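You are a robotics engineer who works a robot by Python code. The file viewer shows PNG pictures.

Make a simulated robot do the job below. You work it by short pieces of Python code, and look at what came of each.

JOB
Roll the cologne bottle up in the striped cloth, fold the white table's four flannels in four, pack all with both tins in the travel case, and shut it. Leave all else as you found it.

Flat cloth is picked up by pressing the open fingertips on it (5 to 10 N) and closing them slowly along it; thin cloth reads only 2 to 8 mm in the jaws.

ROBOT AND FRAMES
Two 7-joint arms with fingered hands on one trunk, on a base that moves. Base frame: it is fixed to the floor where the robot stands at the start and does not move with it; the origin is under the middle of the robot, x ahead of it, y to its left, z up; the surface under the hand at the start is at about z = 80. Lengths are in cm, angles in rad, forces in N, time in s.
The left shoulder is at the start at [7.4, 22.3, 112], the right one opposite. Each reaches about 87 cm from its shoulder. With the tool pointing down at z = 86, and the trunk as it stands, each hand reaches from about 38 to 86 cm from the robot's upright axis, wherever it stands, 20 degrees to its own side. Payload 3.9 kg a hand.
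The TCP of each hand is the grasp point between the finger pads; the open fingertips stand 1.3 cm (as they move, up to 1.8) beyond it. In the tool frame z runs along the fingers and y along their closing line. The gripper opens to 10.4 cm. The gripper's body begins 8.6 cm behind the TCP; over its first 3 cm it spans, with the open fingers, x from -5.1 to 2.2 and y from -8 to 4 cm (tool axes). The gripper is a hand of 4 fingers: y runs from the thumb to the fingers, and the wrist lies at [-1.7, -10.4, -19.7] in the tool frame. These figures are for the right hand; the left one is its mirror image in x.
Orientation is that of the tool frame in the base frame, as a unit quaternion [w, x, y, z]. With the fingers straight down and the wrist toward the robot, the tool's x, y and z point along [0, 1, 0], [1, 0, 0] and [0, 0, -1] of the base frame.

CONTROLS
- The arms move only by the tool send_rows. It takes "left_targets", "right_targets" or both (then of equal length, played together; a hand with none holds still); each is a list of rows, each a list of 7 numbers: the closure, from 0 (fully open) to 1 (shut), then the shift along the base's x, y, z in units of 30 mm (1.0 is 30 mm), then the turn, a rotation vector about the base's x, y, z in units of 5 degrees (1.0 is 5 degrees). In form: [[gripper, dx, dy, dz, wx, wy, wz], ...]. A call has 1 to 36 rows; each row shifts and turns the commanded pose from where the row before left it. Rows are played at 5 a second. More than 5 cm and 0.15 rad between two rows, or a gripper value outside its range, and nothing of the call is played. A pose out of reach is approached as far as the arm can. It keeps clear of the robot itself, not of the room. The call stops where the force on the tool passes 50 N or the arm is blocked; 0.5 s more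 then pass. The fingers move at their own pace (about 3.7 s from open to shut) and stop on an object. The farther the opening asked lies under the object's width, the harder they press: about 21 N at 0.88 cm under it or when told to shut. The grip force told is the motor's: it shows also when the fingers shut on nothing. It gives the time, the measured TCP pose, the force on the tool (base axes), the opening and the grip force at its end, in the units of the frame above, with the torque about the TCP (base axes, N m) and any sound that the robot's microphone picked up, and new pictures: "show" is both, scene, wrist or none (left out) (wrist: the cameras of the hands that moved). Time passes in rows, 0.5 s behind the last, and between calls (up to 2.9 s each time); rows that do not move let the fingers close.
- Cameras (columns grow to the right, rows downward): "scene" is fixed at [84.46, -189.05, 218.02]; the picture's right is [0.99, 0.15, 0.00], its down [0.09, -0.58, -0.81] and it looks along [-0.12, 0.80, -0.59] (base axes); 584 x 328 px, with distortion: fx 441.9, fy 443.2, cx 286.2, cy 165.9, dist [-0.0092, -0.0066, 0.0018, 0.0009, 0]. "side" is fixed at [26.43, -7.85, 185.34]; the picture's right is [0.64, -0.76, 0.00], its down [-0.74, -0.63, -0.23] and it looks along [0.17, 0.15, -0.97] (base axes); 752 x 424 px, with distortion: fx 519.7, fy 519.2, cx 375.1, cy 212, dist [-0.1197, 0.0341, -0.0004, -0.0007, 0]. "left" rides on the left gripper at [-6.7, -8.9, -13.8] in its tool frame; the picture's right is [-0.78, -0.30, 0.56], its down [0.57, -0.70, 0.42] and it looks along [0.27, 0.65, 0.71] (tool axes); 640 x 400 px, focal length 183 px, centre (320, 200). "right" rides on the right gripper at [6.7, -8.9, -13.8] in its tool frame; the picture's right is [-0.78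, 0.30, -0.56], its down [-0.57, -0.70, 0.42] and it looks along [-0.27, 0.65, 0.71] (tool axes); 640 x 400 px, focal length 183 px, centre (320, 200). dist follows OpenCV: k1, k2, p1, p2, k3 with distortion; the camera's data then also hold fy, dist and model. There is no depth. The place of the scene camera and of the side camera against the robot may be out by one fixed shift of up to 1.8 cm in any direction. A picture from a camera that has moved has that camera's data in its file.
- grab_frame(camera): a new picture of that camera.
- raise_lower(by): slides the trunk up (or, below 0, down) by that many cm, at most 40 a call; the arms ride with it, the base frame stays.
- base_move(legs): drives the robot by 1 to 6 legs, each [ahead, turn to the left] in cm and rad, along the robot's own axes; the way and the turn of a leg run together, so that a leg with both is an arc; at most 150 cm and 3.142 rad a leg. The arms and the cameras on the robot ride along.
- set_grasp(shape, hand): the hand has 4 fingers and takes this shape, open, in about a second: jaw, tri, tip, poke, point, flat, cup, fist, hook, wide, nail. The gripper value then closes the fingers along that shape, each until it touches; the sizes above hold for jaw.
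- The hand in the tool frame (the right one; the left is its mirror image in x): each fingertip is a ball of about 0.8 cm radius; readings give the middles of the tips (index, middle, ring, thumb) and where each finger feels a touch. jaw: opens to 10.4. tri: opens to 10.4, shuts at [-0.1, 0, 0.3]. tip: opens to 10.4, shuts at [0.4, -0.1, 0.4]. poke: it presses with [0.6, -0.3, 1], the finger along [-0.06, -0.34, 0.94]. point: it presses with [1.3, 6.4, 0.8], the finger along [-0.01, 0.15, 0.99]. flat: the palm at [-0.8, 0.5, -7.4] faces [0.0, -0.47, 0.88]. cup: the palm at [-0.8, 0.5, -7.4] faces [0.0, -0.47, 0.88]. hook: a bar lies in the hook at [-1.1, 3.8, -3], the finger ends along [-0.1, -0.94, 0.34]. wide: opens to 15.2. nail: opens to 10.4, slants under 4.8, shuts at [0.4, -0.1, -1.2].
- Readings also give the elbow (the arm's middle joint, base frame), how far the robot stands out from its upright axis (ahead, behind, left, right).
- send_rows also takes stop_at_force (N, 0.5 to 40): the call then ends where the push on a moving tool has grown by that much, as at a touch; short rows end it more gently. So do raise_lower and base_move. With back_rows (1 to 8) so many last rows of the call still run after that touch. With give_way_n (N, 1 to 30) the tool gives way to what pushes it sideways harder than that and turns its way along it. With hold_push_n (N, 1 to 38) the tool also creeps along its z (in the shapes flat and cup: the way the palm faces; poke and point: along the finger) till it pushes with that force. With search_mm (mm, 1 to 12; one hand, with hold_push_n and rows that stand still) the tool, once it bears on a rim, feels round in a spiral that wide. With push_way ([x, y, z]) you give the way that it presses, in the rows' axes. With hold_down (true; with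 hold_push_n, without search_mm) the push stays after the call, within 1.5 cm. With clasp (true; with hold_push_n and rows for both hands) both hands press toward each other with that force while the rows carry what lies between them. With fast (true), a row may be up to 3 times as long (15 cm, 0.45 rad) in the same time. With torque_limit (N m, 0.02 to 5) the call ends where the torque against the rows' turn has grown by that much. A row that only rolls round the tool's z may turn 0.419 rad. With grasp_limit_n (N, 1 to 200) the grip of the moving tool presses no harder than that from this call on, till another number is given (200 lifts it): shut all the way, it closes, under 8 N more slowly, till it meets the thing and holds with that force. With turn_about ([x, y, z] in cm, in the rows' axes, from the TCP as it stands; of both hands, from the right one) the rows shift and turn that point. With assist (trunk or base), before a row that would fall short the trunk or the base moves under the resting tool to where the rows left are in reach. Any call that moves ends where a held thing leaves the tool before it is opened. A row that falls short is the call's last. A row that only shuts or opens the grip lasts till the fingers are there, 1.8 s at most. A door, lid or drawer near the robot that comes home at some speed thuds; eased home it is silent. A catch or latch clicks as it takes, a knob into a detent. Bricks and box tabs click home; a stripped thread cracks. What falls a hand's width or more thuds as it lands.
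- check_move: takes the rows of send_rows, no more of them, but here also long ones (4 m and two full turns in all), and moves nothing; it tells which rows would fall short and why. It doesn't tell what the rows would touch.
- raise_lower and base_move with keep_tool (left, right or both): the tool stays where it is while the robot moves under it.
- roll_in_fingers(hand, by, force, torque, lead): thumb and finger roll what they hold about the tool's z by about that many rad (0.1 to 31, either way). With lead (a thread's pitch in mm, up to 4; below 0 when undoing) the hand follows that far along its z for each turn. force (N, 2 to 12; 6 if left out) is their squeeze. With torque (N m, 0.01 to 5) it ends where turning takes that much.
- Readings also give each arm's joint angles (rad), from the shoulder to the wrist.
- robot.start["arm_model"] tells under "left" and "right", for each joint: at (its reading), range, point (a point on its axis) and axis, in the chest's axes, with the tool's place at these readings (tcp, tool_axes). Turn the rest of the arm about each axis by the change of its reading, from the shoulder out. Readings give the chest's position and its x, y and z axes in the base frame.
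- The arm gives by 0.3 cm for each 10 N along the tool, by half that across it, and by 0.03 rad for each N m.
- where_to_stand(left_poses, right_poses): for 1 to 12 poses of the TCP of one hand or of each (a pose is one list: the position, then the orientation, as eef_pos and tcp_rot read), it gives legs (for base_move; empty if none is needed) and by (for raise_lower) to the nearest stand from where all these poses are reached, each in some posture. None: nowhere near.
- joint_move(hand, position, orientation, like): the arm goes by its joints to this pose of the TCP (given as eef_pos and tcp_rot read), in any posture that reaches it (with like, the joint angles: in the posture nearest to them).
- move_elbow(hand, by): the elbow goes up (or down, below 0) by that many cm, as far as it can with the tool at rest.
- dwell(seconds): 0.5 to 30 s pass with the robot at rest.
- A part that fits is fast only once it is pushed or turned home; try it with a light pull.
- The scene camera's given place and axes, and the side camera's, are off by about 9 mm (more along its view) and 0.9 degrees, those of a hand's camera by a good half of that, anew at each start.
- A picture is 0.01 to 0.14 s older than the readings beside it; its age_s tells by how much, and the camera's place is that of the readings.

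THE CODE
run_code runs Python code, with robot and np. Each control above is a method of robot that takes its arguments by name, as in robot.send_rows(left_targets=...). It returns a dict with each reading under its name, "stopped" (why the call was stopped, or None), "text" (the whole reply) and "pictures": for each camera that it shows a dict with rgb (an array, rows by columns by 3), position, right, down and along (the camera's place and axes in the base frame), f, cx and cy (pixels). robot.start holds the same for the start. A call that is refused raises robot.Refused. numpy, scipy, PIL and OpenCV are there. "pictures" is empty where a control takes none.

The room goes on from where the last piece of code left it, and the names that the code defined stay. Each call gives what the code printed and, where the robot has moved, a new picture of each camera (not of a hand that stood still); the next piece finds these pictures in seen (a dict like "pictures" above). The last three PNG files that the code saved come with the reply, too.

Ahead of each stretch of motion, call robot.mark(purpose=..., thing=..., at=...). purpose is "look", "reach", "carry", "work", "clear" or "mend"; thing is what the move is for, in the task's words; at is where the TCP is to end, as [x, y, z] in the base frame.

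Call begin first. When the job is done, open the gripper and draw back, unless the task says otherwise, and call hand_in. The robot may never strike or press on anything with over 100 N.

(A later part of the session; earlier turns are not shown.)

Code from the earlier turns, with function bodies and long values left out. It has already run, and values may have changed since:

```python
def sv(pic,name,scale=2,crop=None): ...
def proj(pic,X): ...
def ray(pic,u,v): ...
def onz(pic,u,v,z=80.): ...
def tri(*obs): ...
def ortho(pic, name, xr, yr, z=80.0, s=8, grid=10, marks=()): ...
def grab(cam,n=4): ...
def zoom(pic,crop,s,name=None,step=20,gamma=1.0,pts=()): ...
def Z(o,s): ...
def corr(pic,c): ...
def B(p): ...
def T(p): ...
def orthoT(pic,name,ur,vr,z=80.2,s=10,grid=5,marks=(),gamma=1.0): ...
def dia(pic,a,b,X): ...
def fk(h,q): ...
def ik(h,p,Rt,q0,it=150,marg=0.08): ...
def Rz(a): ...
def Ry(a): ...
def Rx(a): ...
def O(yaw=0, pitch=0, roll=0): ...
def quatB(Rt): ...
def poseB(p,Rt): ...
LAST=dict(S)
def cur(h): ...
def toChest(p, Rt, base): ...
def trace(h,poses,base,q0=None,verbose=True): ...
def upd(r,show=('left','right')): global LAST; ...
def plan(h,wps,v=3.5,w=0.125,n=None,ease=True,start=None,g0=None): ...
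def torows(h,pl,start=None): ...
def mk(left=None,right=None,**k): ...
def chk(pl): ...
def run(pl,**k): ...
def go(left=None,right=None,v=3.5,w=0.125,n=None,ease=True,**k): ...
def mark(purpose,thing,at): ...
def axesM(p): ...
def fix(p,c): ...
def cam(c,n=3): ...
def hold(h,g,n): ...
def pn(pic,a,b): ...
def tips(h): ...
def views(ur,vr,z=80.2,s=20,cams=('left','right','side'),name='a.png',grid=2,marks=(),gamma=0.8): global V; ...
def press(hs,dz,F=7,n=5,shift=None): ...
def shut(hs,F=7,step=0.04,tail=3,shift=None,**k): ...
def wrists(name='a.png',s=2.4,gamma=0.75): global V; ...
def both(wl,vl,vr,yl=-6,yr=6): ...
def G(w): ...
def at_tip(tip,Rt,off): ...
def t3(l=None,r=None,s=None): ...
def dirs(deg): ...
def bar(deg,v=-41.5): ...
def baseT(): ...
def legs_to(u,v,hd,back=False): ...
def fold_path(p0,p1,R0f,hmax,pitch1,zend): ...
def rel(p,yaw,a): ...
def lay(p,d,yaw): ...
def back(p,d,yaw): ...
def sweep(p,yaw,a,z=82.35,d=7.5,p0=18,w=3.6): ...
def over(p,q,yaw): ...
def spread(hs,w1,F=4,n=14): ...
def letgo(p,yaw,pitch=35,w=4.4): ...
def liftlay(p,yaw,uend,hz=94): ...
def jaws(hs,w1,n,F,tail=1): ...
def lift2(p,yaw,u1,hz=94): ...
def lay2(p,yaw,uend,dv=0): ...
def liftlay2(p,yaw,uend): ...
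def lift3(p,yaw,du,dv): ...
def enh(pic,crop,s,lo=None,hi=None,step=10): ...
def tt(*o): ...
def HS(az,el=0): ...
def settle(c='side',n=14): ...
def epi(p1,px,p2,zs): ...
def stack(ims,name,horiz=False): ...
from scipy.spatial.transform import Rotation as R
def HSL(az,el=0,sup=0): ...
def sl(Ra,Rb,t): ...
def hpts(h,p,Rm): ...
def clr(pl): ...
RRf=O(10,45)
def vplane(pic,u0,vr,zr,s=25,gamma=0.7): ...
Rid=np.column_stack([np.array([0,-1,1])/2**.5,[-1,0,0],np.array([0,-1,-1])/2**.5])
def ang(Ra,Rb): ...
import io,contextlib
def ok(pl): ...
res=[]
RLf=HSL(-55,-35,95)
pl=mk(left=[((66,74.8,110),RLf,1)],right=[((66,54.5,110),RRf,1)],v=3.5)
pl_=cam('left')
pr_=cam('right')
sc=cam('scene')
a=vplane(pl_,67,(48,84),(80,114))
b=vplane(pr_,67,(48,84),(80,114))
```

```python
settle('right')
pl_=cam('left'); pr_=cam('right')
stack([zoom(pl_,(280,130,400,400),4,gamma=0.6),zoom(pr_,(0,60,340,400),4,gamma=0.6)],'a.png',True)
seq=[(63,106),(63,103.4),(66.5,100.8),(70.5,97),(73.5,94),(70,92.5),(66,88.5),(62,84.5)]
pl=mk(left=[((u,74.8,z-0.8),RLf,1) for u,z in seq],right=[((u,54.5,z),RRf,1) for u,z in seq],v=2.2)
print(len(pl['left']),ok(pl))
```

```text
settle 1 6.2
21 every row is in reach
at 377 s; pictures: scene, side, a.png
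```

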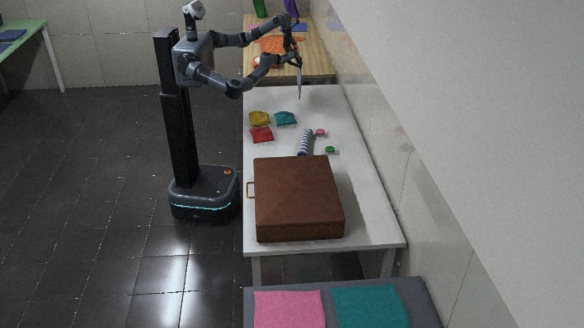

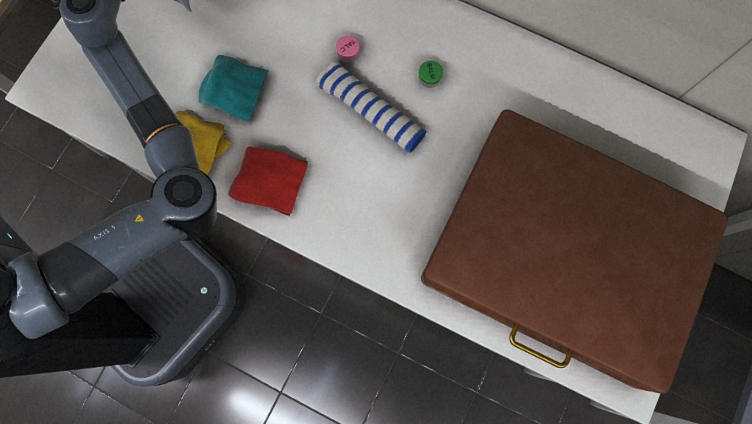

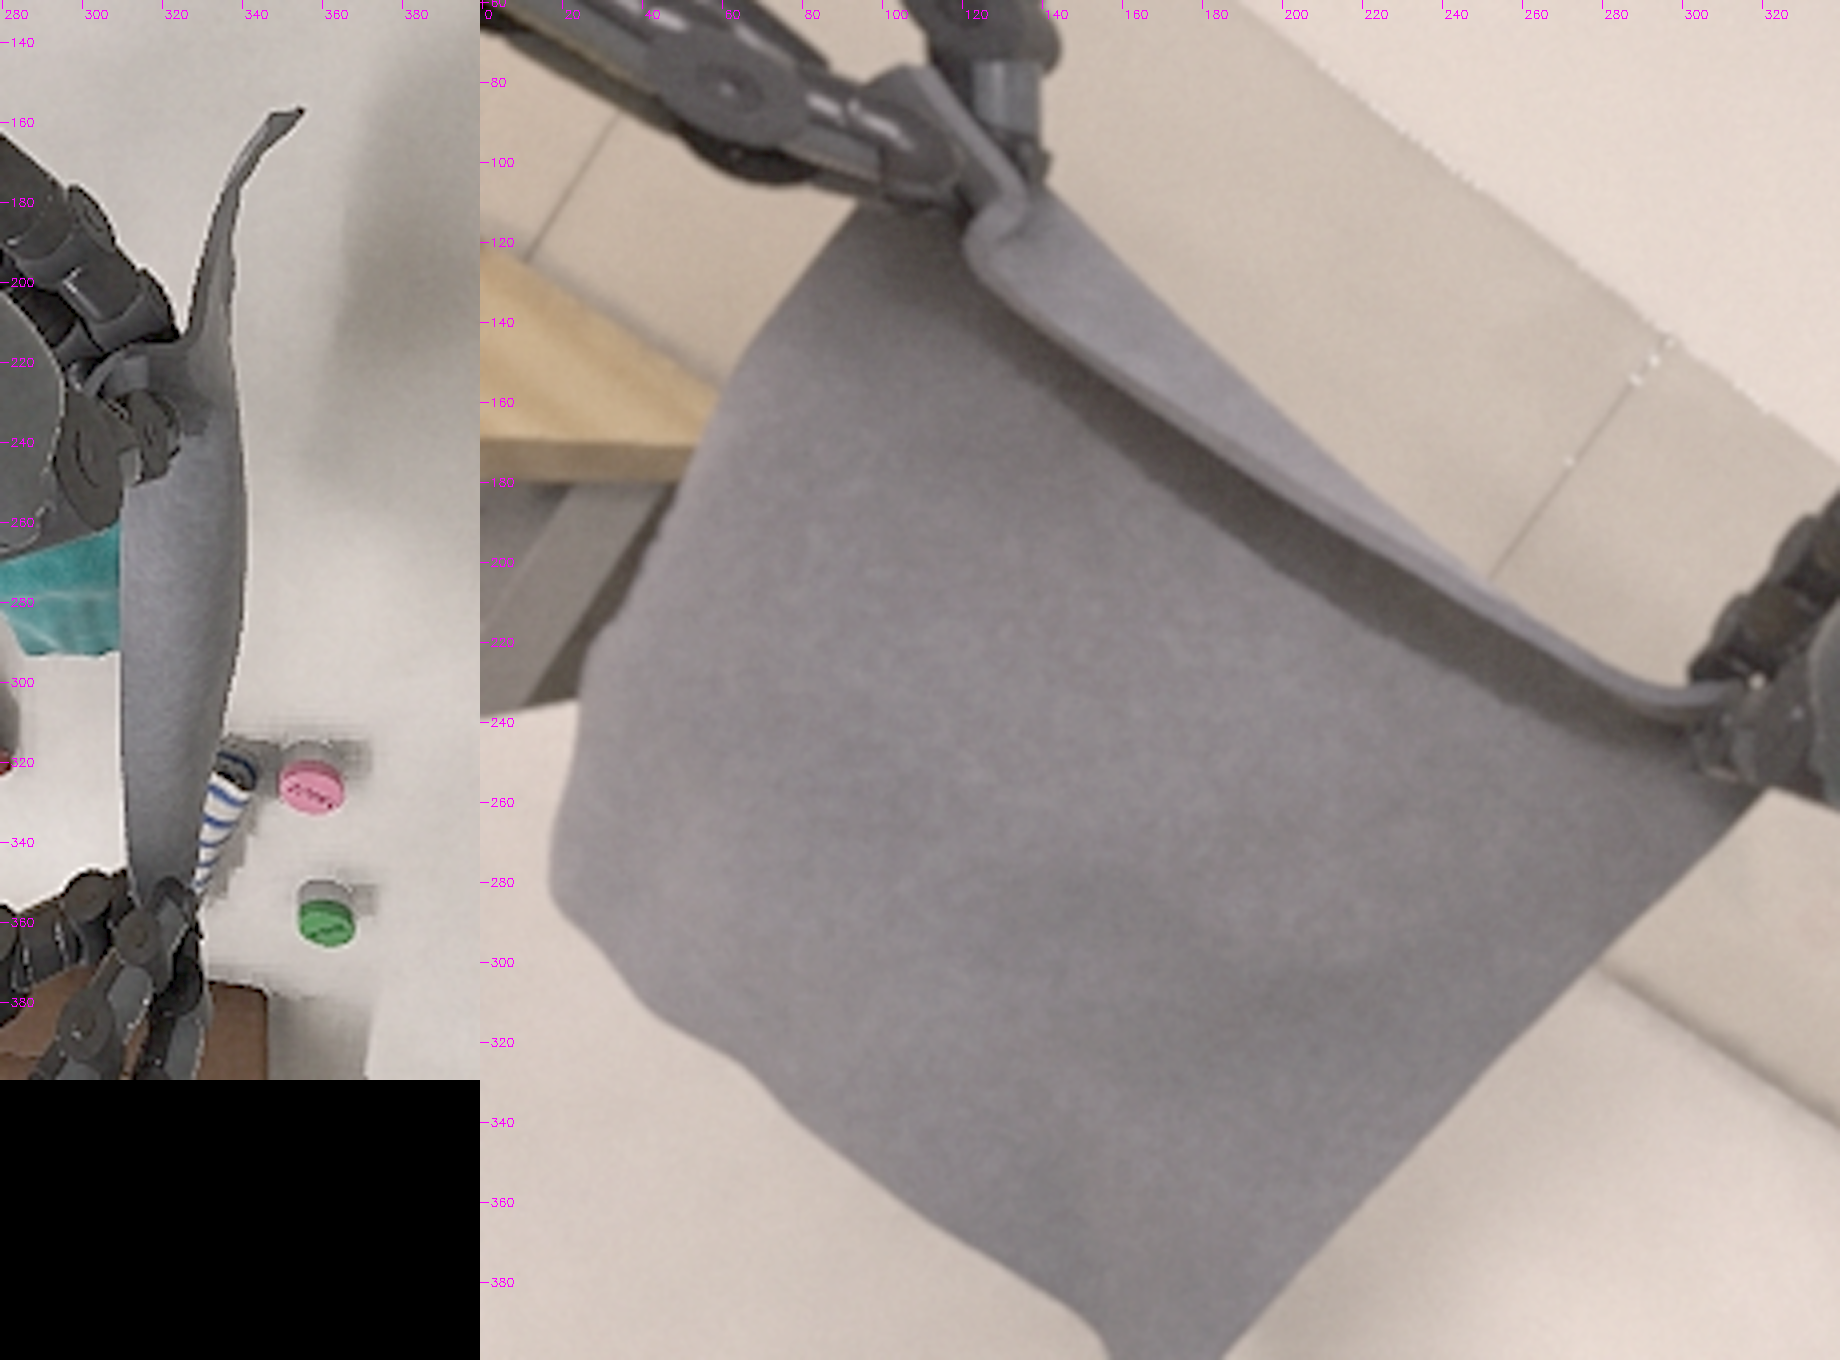

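```python
print(tt((pl_,355,157),(pr_,17,283)))
sd=cam('side'); sc=cam('scene')
stack([zoom(sc,(280,70,320,110),14,gamma=0.7),zoom(sd,(150,0,210,40),14,gamma=0.7)],'b.png',True)
for z in (84,85,86,87): print(z,T(onz(sd,190,10,z)) if False else onz(sd,190,10,z), onz(sc,299,99,z))
```

```text
(array([70.27, 77.56, 84.79]), [0.1, 0.1])
84 [52.6  70.62 84.  ] [51.69 72.87 84.  ]
85 [52.34 69.84 85.  ] [51.93 70.92 85.  ]
86 [52.07 69.07 86.  ] [52.17 68.97 86.  ]
87 [51.8 68.3 87. ] [52.4  67.02 87.  ]
at 377 s; pictures: b.png
```

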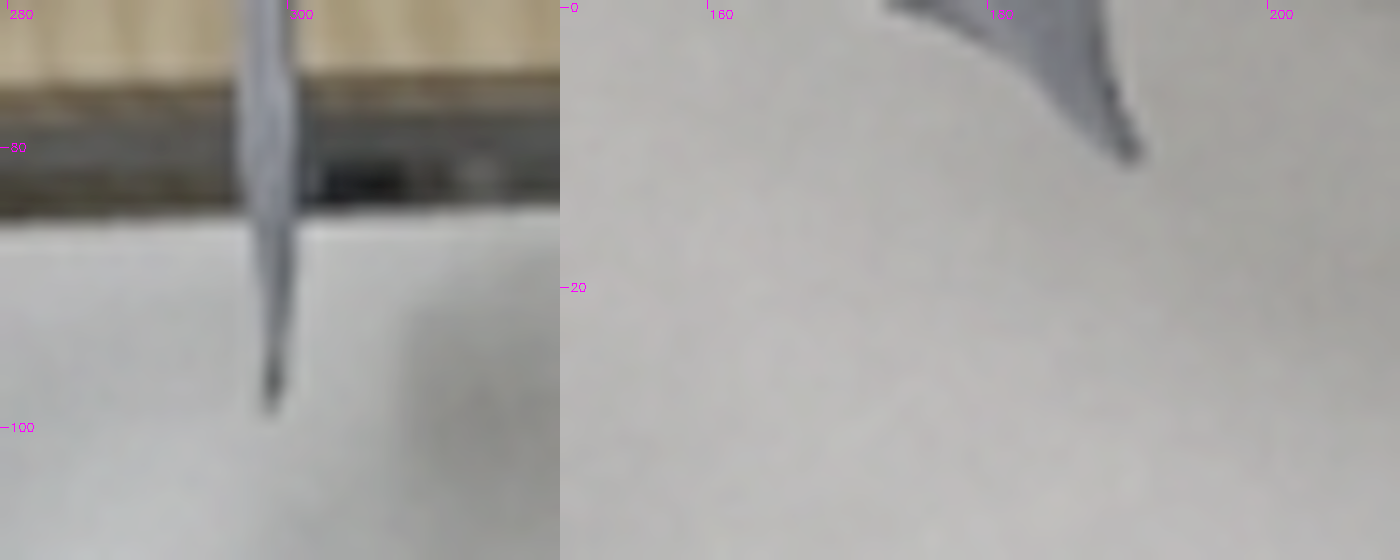

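```python
seq=[(61,107),(60,104.9),(63.5,104),(68,102.3)]
pl=mk(left=[((u,74.8,z),RLf,1) for u,z in seq],right=[((u,54.5,z),RRf,1) for u,z in seq],v=1.6)
t=ok(pl); print(len(pl['left']),t)
if 'every row' in t:
    mark('work','grey flannel',(68,64.6,102.3))
    r=run(pl)
    wrists('w.png')
```

```text
13 every row is in reach
t 380.3 stopped: None
  left [ 67.99  74.74 102.34] z [ 0.47 -0.67 -0.57] y [-0.4   0.42 -0.82] F [ 0.59  1.2  -0.1 ] w 0.74 gf 21.0 elb [ 31.04  92.32 107.8 ]
  right [ 67.94  54.55 102.29] z [ 0.7   0.12 -0.71] y [0.7  0.13 0.71] F [ 0.   -0.41  0.1 ] w 0.0 gf 20.9 elb [ 25.63  22.16 108.29]
   > left joints allow a turn about the tool's z of: [6.283, -0.175]
   > right joints allow a turn about the tool's z of: [1.396, -2.793]
at 381 s; pictures: scene, right, left, side, w.png
```

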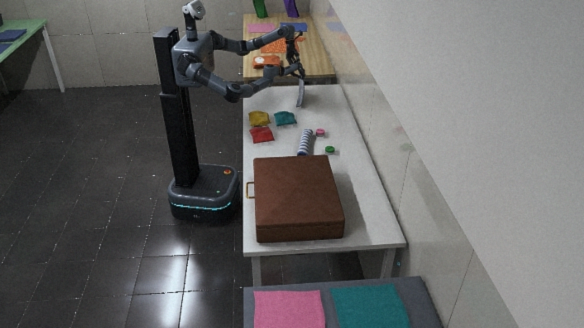

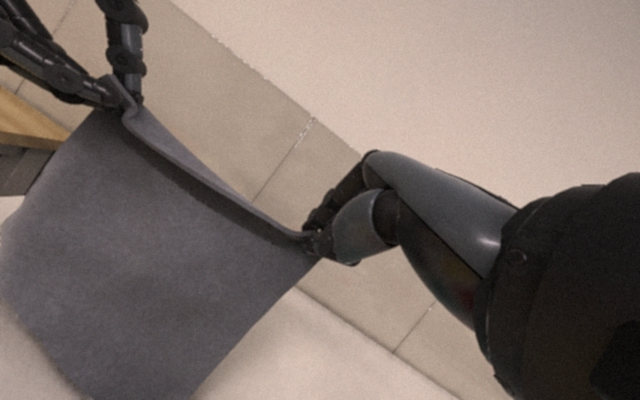

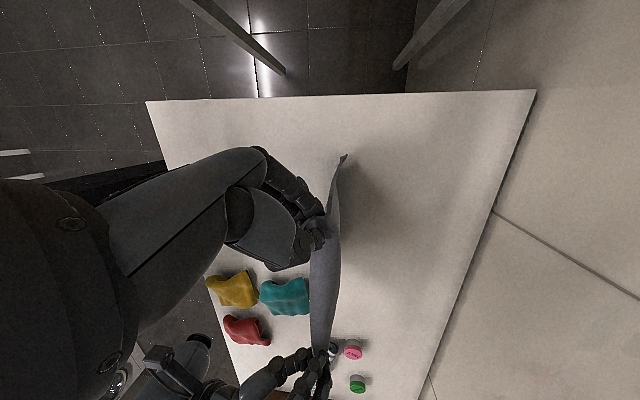

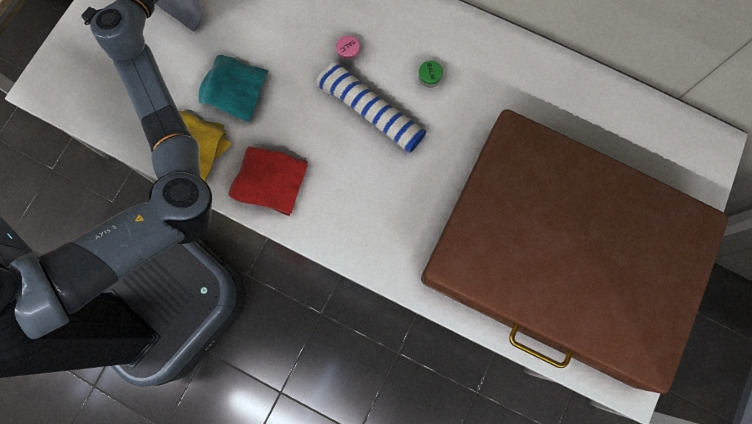

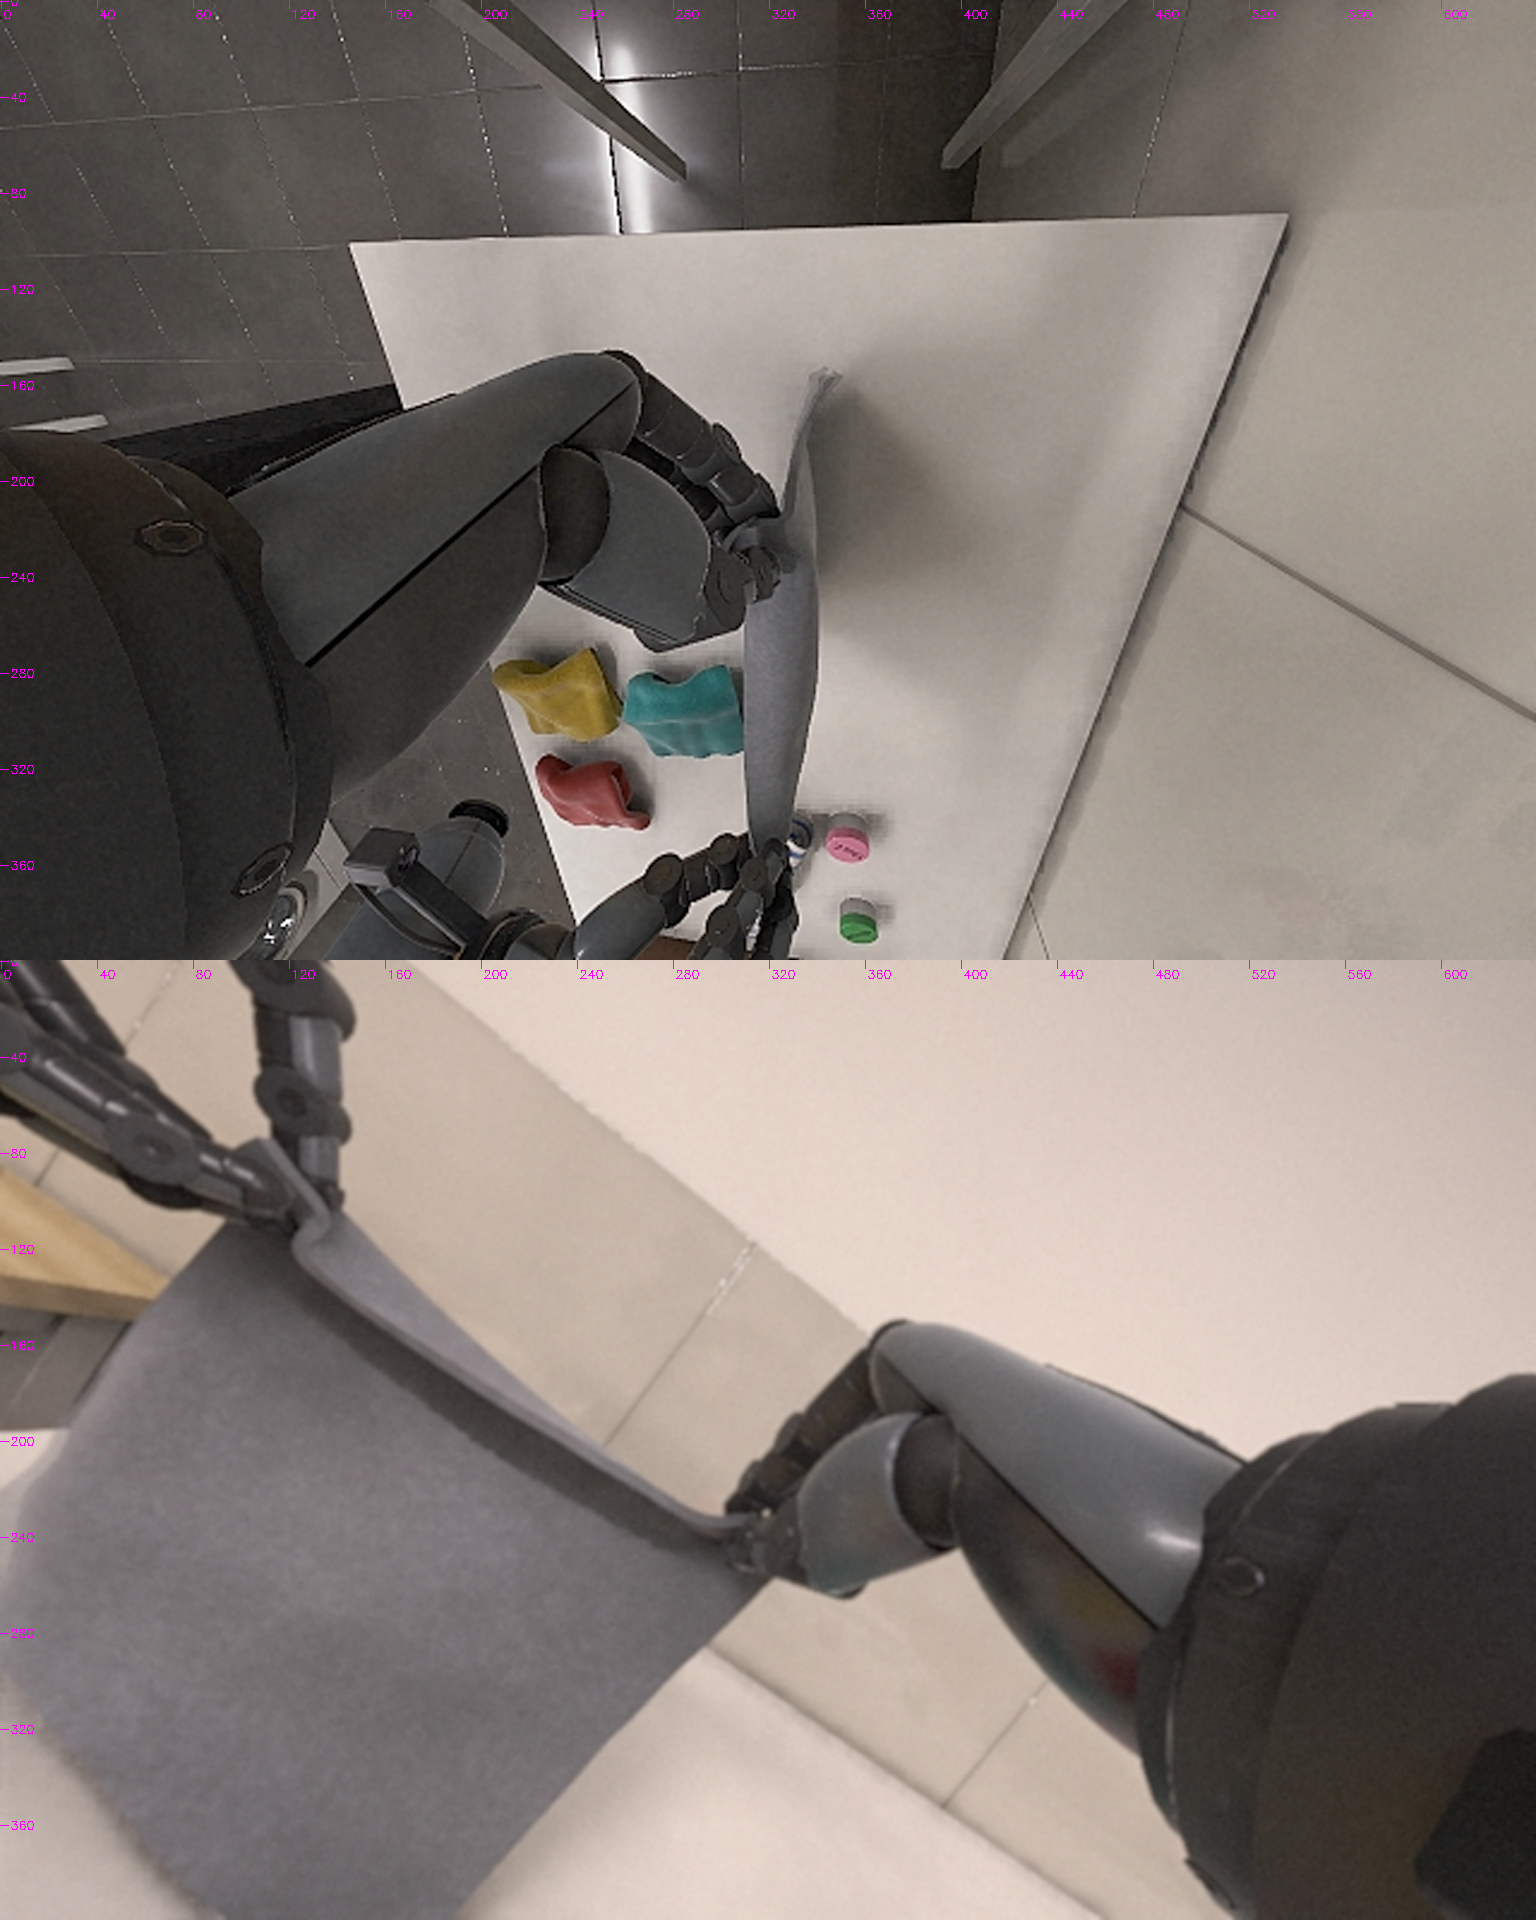

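```python
settle('left')
pl_=cam('left'); pr_=cam('right'); sd=cam('side'); sc=cam('scene')
stack([zoom(pl_,(310,135,380,225),10,gamma=0.7),zoom(sc,(280,70,320,115),14,gamma=0.7),zoom(sd,(150,0,210,40),10,gamma=0.7)],'b.png',True)
vplane(pr_,68,(48,84),(76,106)).save('a.png')
print(T(onz(pl_,345,156,80.2)))
```

```text
settle 0 6.8
[70.03 78.33 80.2 ]
at 382 s; pictures: b.png, a.png
```

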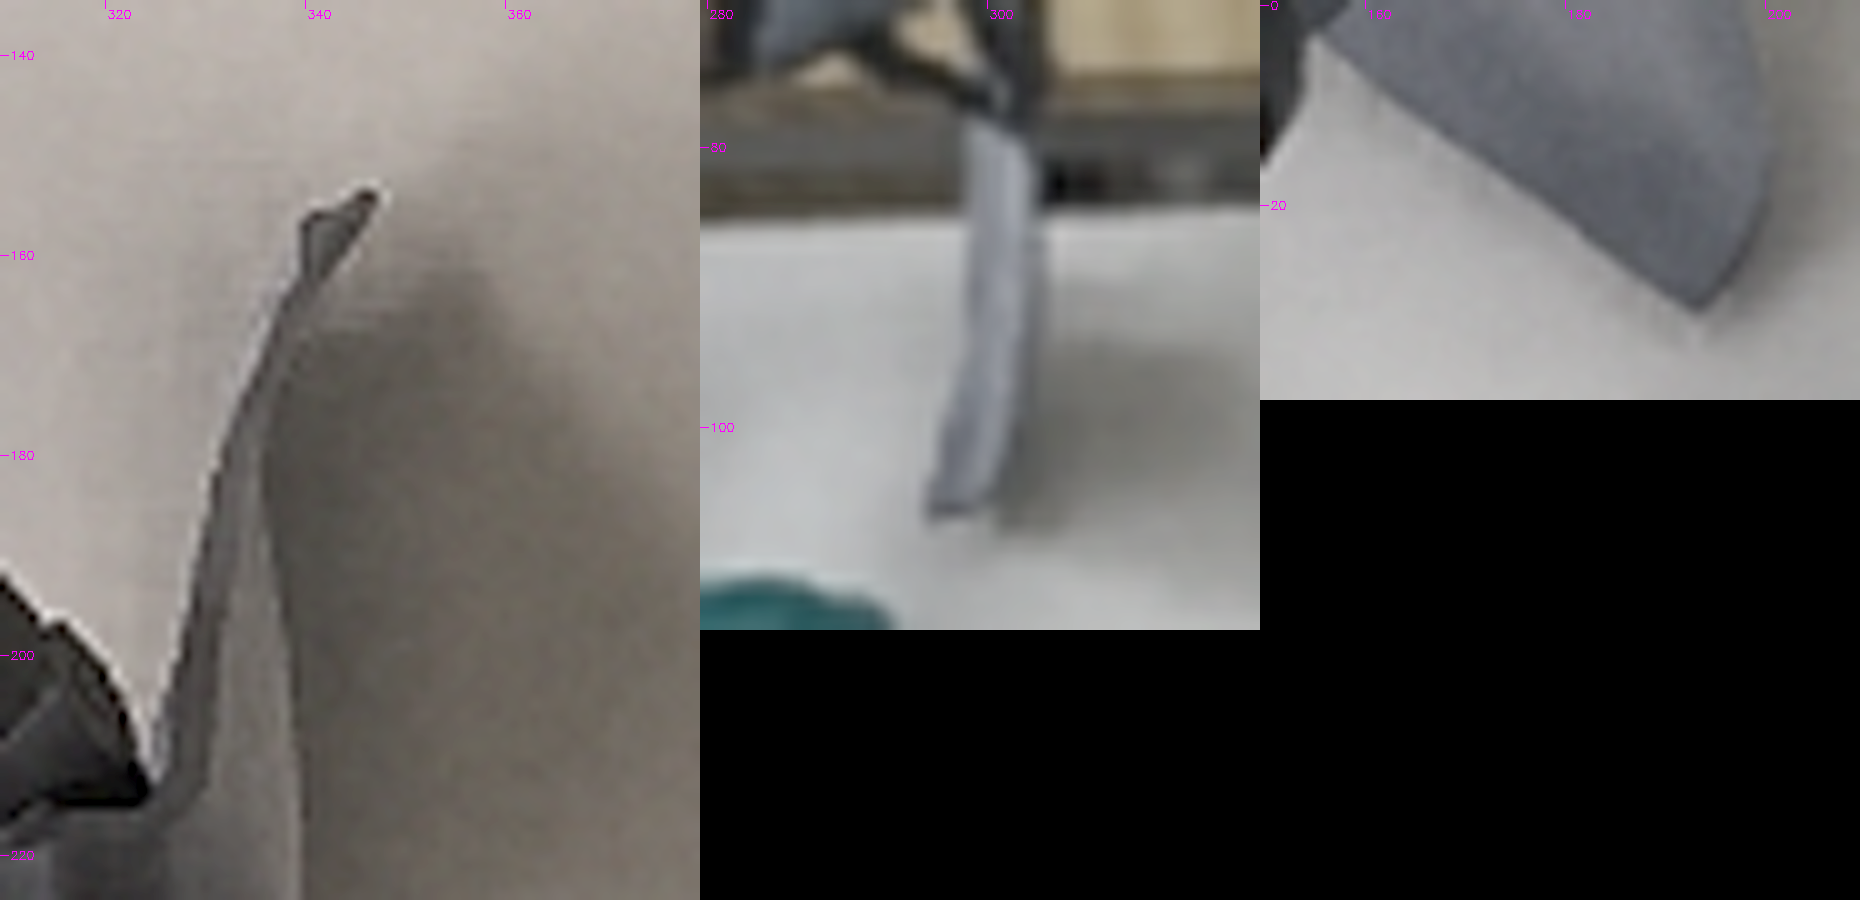

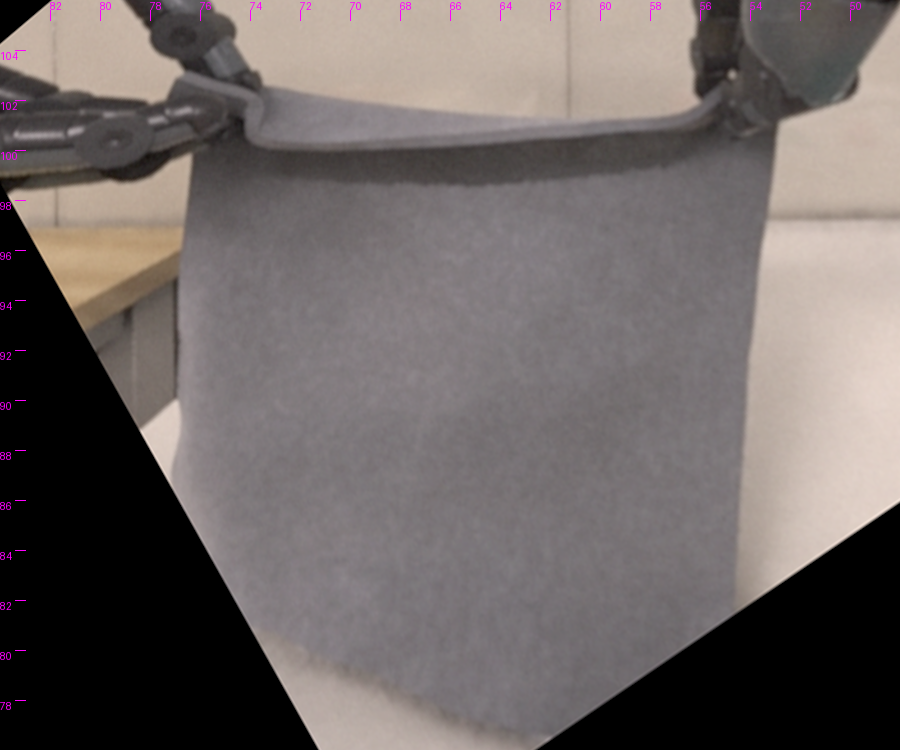

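```python
print(T(onz(sd,193,31,80.2)))
sL=[(71,100.4),(75.5,97.3),(79.5,93)]; sR=[(71.5,101.2),(75.5,98.8),(79,95.3)]
for RLx in (RLf,HSL(-50,-28,90),HSL(-45,-30,85)):
    pl=mk(left=[((u,74.8,z),RLx,1) for u,z in sL],right=[((u,54.6,z),RRf,1) for u,z in sR],v=1.8)
    print(len(pl['left']),ok(pl))
print(ok(mk(left=[((70,70,100),O(-30,20),1),((75,65,95),O(-90,0),1),((75,65,81.5),O(-90,0),1)],v=4)))
print([ (k,LAST[k]) for k in LAST if 'stand' in k or 'chest' in k])
```

```text
[64.64 55.31 80.2 ]
11 every row is in reach
11 every row is in reach
11 every row is in reach
left hand would fall short: row 19, 20, 21 (row 19: the arm is stretched; short by 0.8 cm and 0.052 rad; no clear posture reaches the last pose from here; it does with the base 10.0 cm ahead and 0.0 to the left; it does with the tool turned by [0.122, -0.506, 0.0] rad about the base axes; with assist the robot looks for a place from which the rows are in reach)
[('stands out', [71.0, 24.0, 51.0, 32.0]), ('chest position', [-14.71, 53.5, 119.97]), ('chest axes', [[1.0, -0.0059, -0.0002], [0.0059, 1.0, -0.0001], [0.0002, 0.0001, 1.0]])]
at 382 s; pictures: scene, side
```

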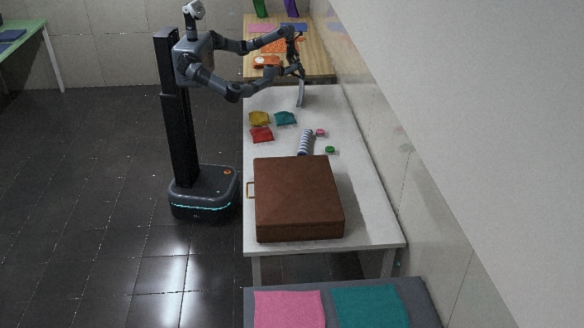

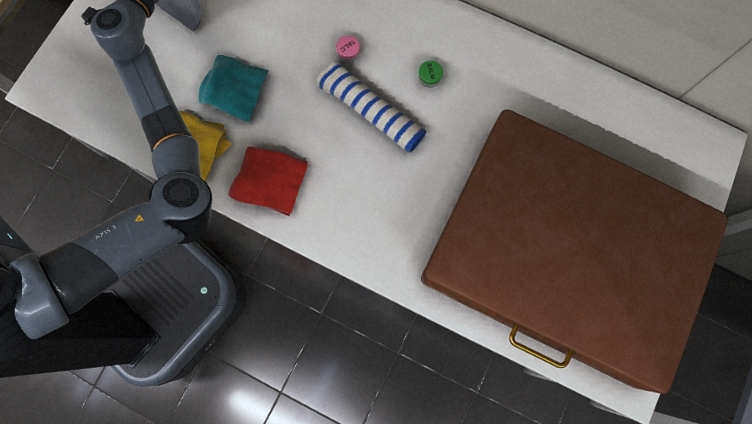

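```python
RLx=HSL(-50,-30,90)
pl=mk(left=[((u,74.8,z),sl(RLf,RLx,(i+1)/3),1) for i,(u,z) in enumerate(sL)],right=[((u,54.6,z),RRf,1) for u,z in sR],v=1.6)
t=ok(pl); print(t)
mark('work','grey flannel',(79.5,64.6,94))
r=run(pl)
views((56,90),(48,84),z=80.3,s=18,name='a.png')
```

```text
every row is in reach
t 384.7 stopped: None
  left [79.54 74.87 92.9 ] z [ 0.56 -0.66 -0.5 ] y [-0.33  0.39 -0.86] F [-0.01  0.82 -0.3 ] w 0.74 gf 21.0 elb [ 35.72  85.64 108.5 ]
  right [79.03 54.55 95.32] z [ 0.7   0.12 -0.71] y [0.7  0.12 0.71] F [ 0.07 -0.12  0.3 ] w 0.0 gf 21.2 elb [ 28.19  35.02 110.1 ]
   > left joints allow a turn about the tool's z of: [2.967, -0.349]
   > right joints allow a turn about the tool's z of: [0.349, -0.175]
at 385 s; pictures: scene, right, left, side, a.png
```

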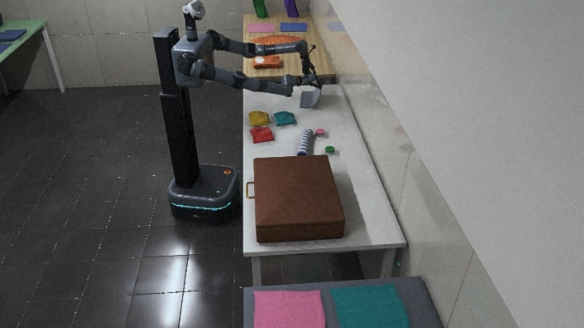

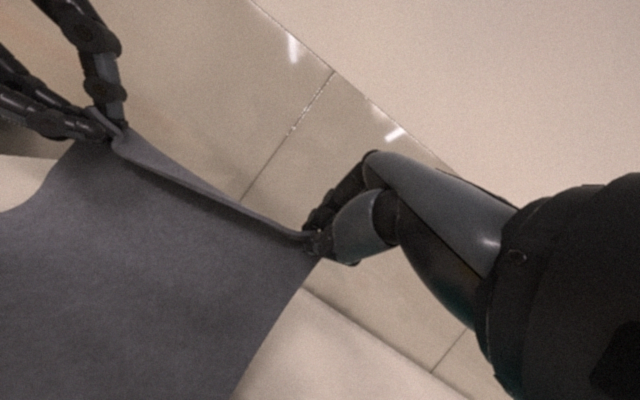

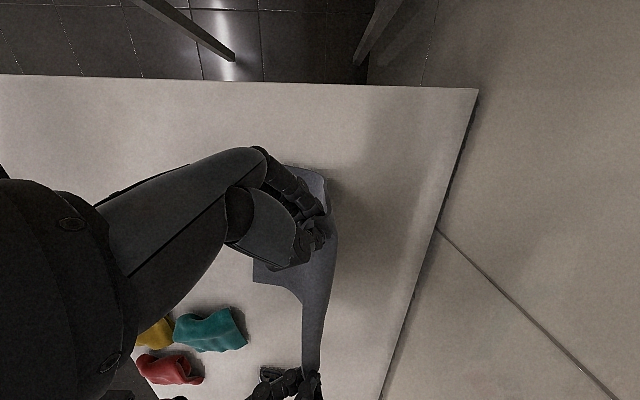

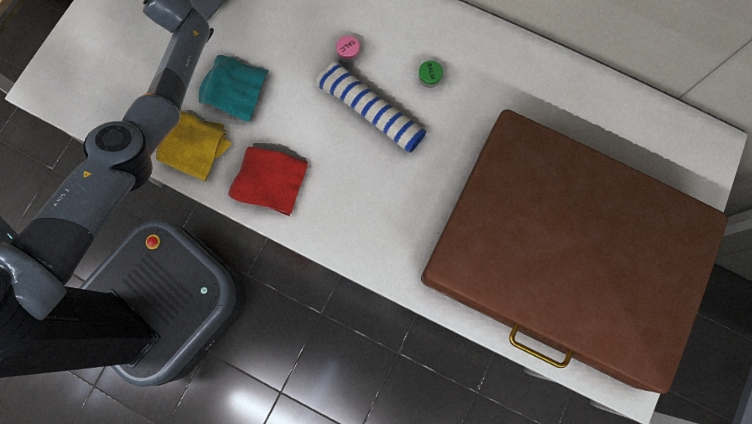

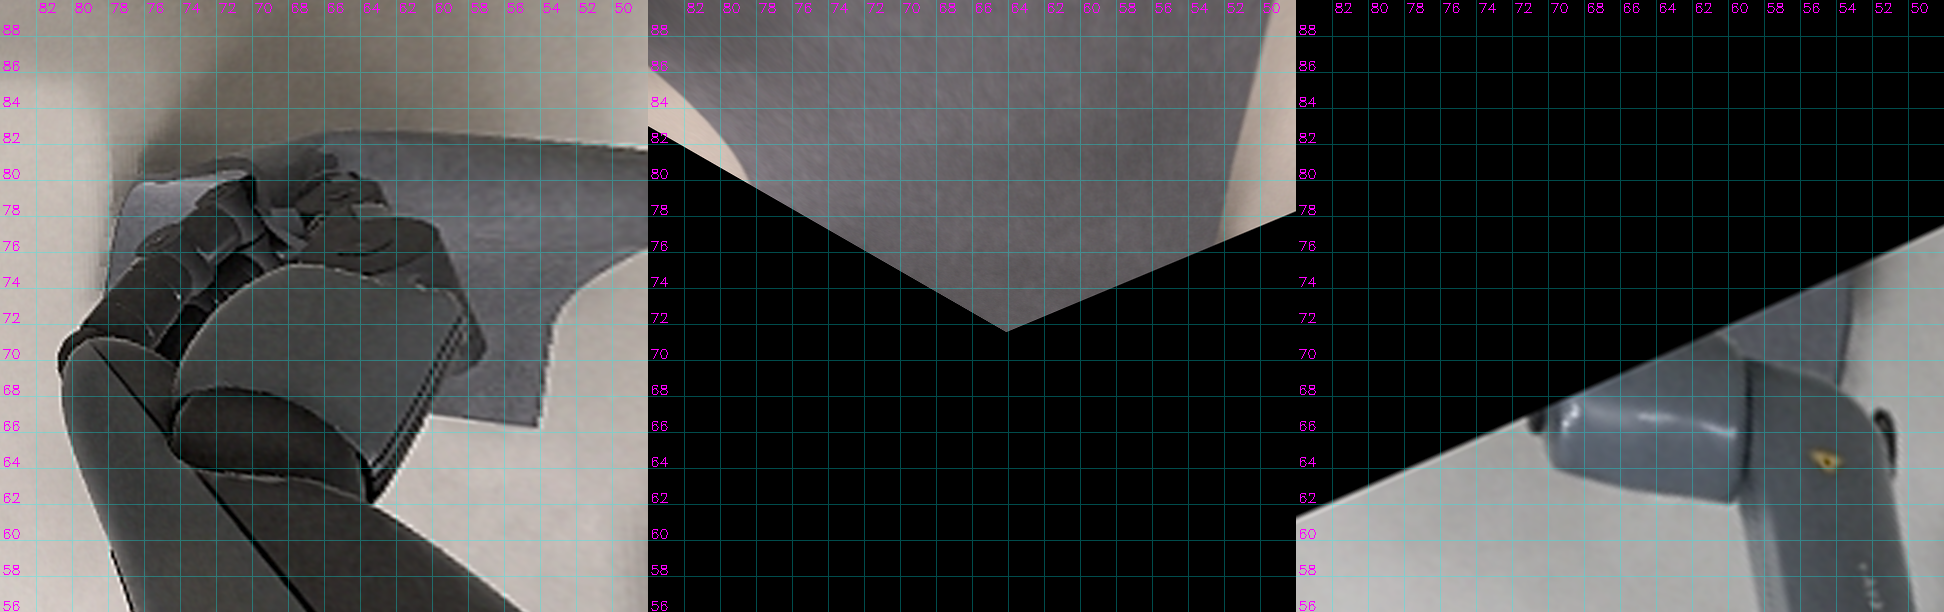

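```python
sL=[(80,75.0,90.8),(76.7,75.4,88.2),(73,75.8,85.6),(71.2,76.0,84.0)]
sR=[(78.5,54.6,92.5),(73.8,54.9,89.2),(69.7,55.2,85.6),(67.5,55.3,83.4)]
pl=mk(left=[(p_,RLx,1) for p_ in sL],right=[(p_,RRf,1) for p_ in sR],v=1.6)
t=ok(pl); print(t,clr(pl))
if 'every row' in t:
    mark('work','grey flannel',(69,65,83.7))
    r=run(pl)
    views((56,90),(48,84),z=80.6,s=18,name='a.png')
    wrists('w.png')
```

```text
every row is in reach [16.5 16.5 16.5 16.5 16.5 16.5 16.5 16.5 16.5 16.5 16.5 16.5 16.6 16.6]
t 388.0 stopped: None
  left [71.2  75.99 84.07] z [ 0.56 -0.66 -0.5 ] y [-0.32  0.38 -0.87] F [-0.01 -1.33 -0.1 ] w 0.7 gf 21.1 elb [ 27.69  90.75 102.29]
  right [67.51 55.33 83.43] z [ 0.69  0.13 -0.71] y [0.7  0.12 0.7 ] F [0.53 2.24 0.3 ] w 0.0 gf 20.8 elb [ 24.52  27.76 104.02]
   > left joints allow a turn about the tool's z of: [3.316, -1.222]
   > right joints allow a turn about the tool's z of: [1.047, -0.873]
at 388 s; pictures: scene, right, left, side, a.png, w.png
```

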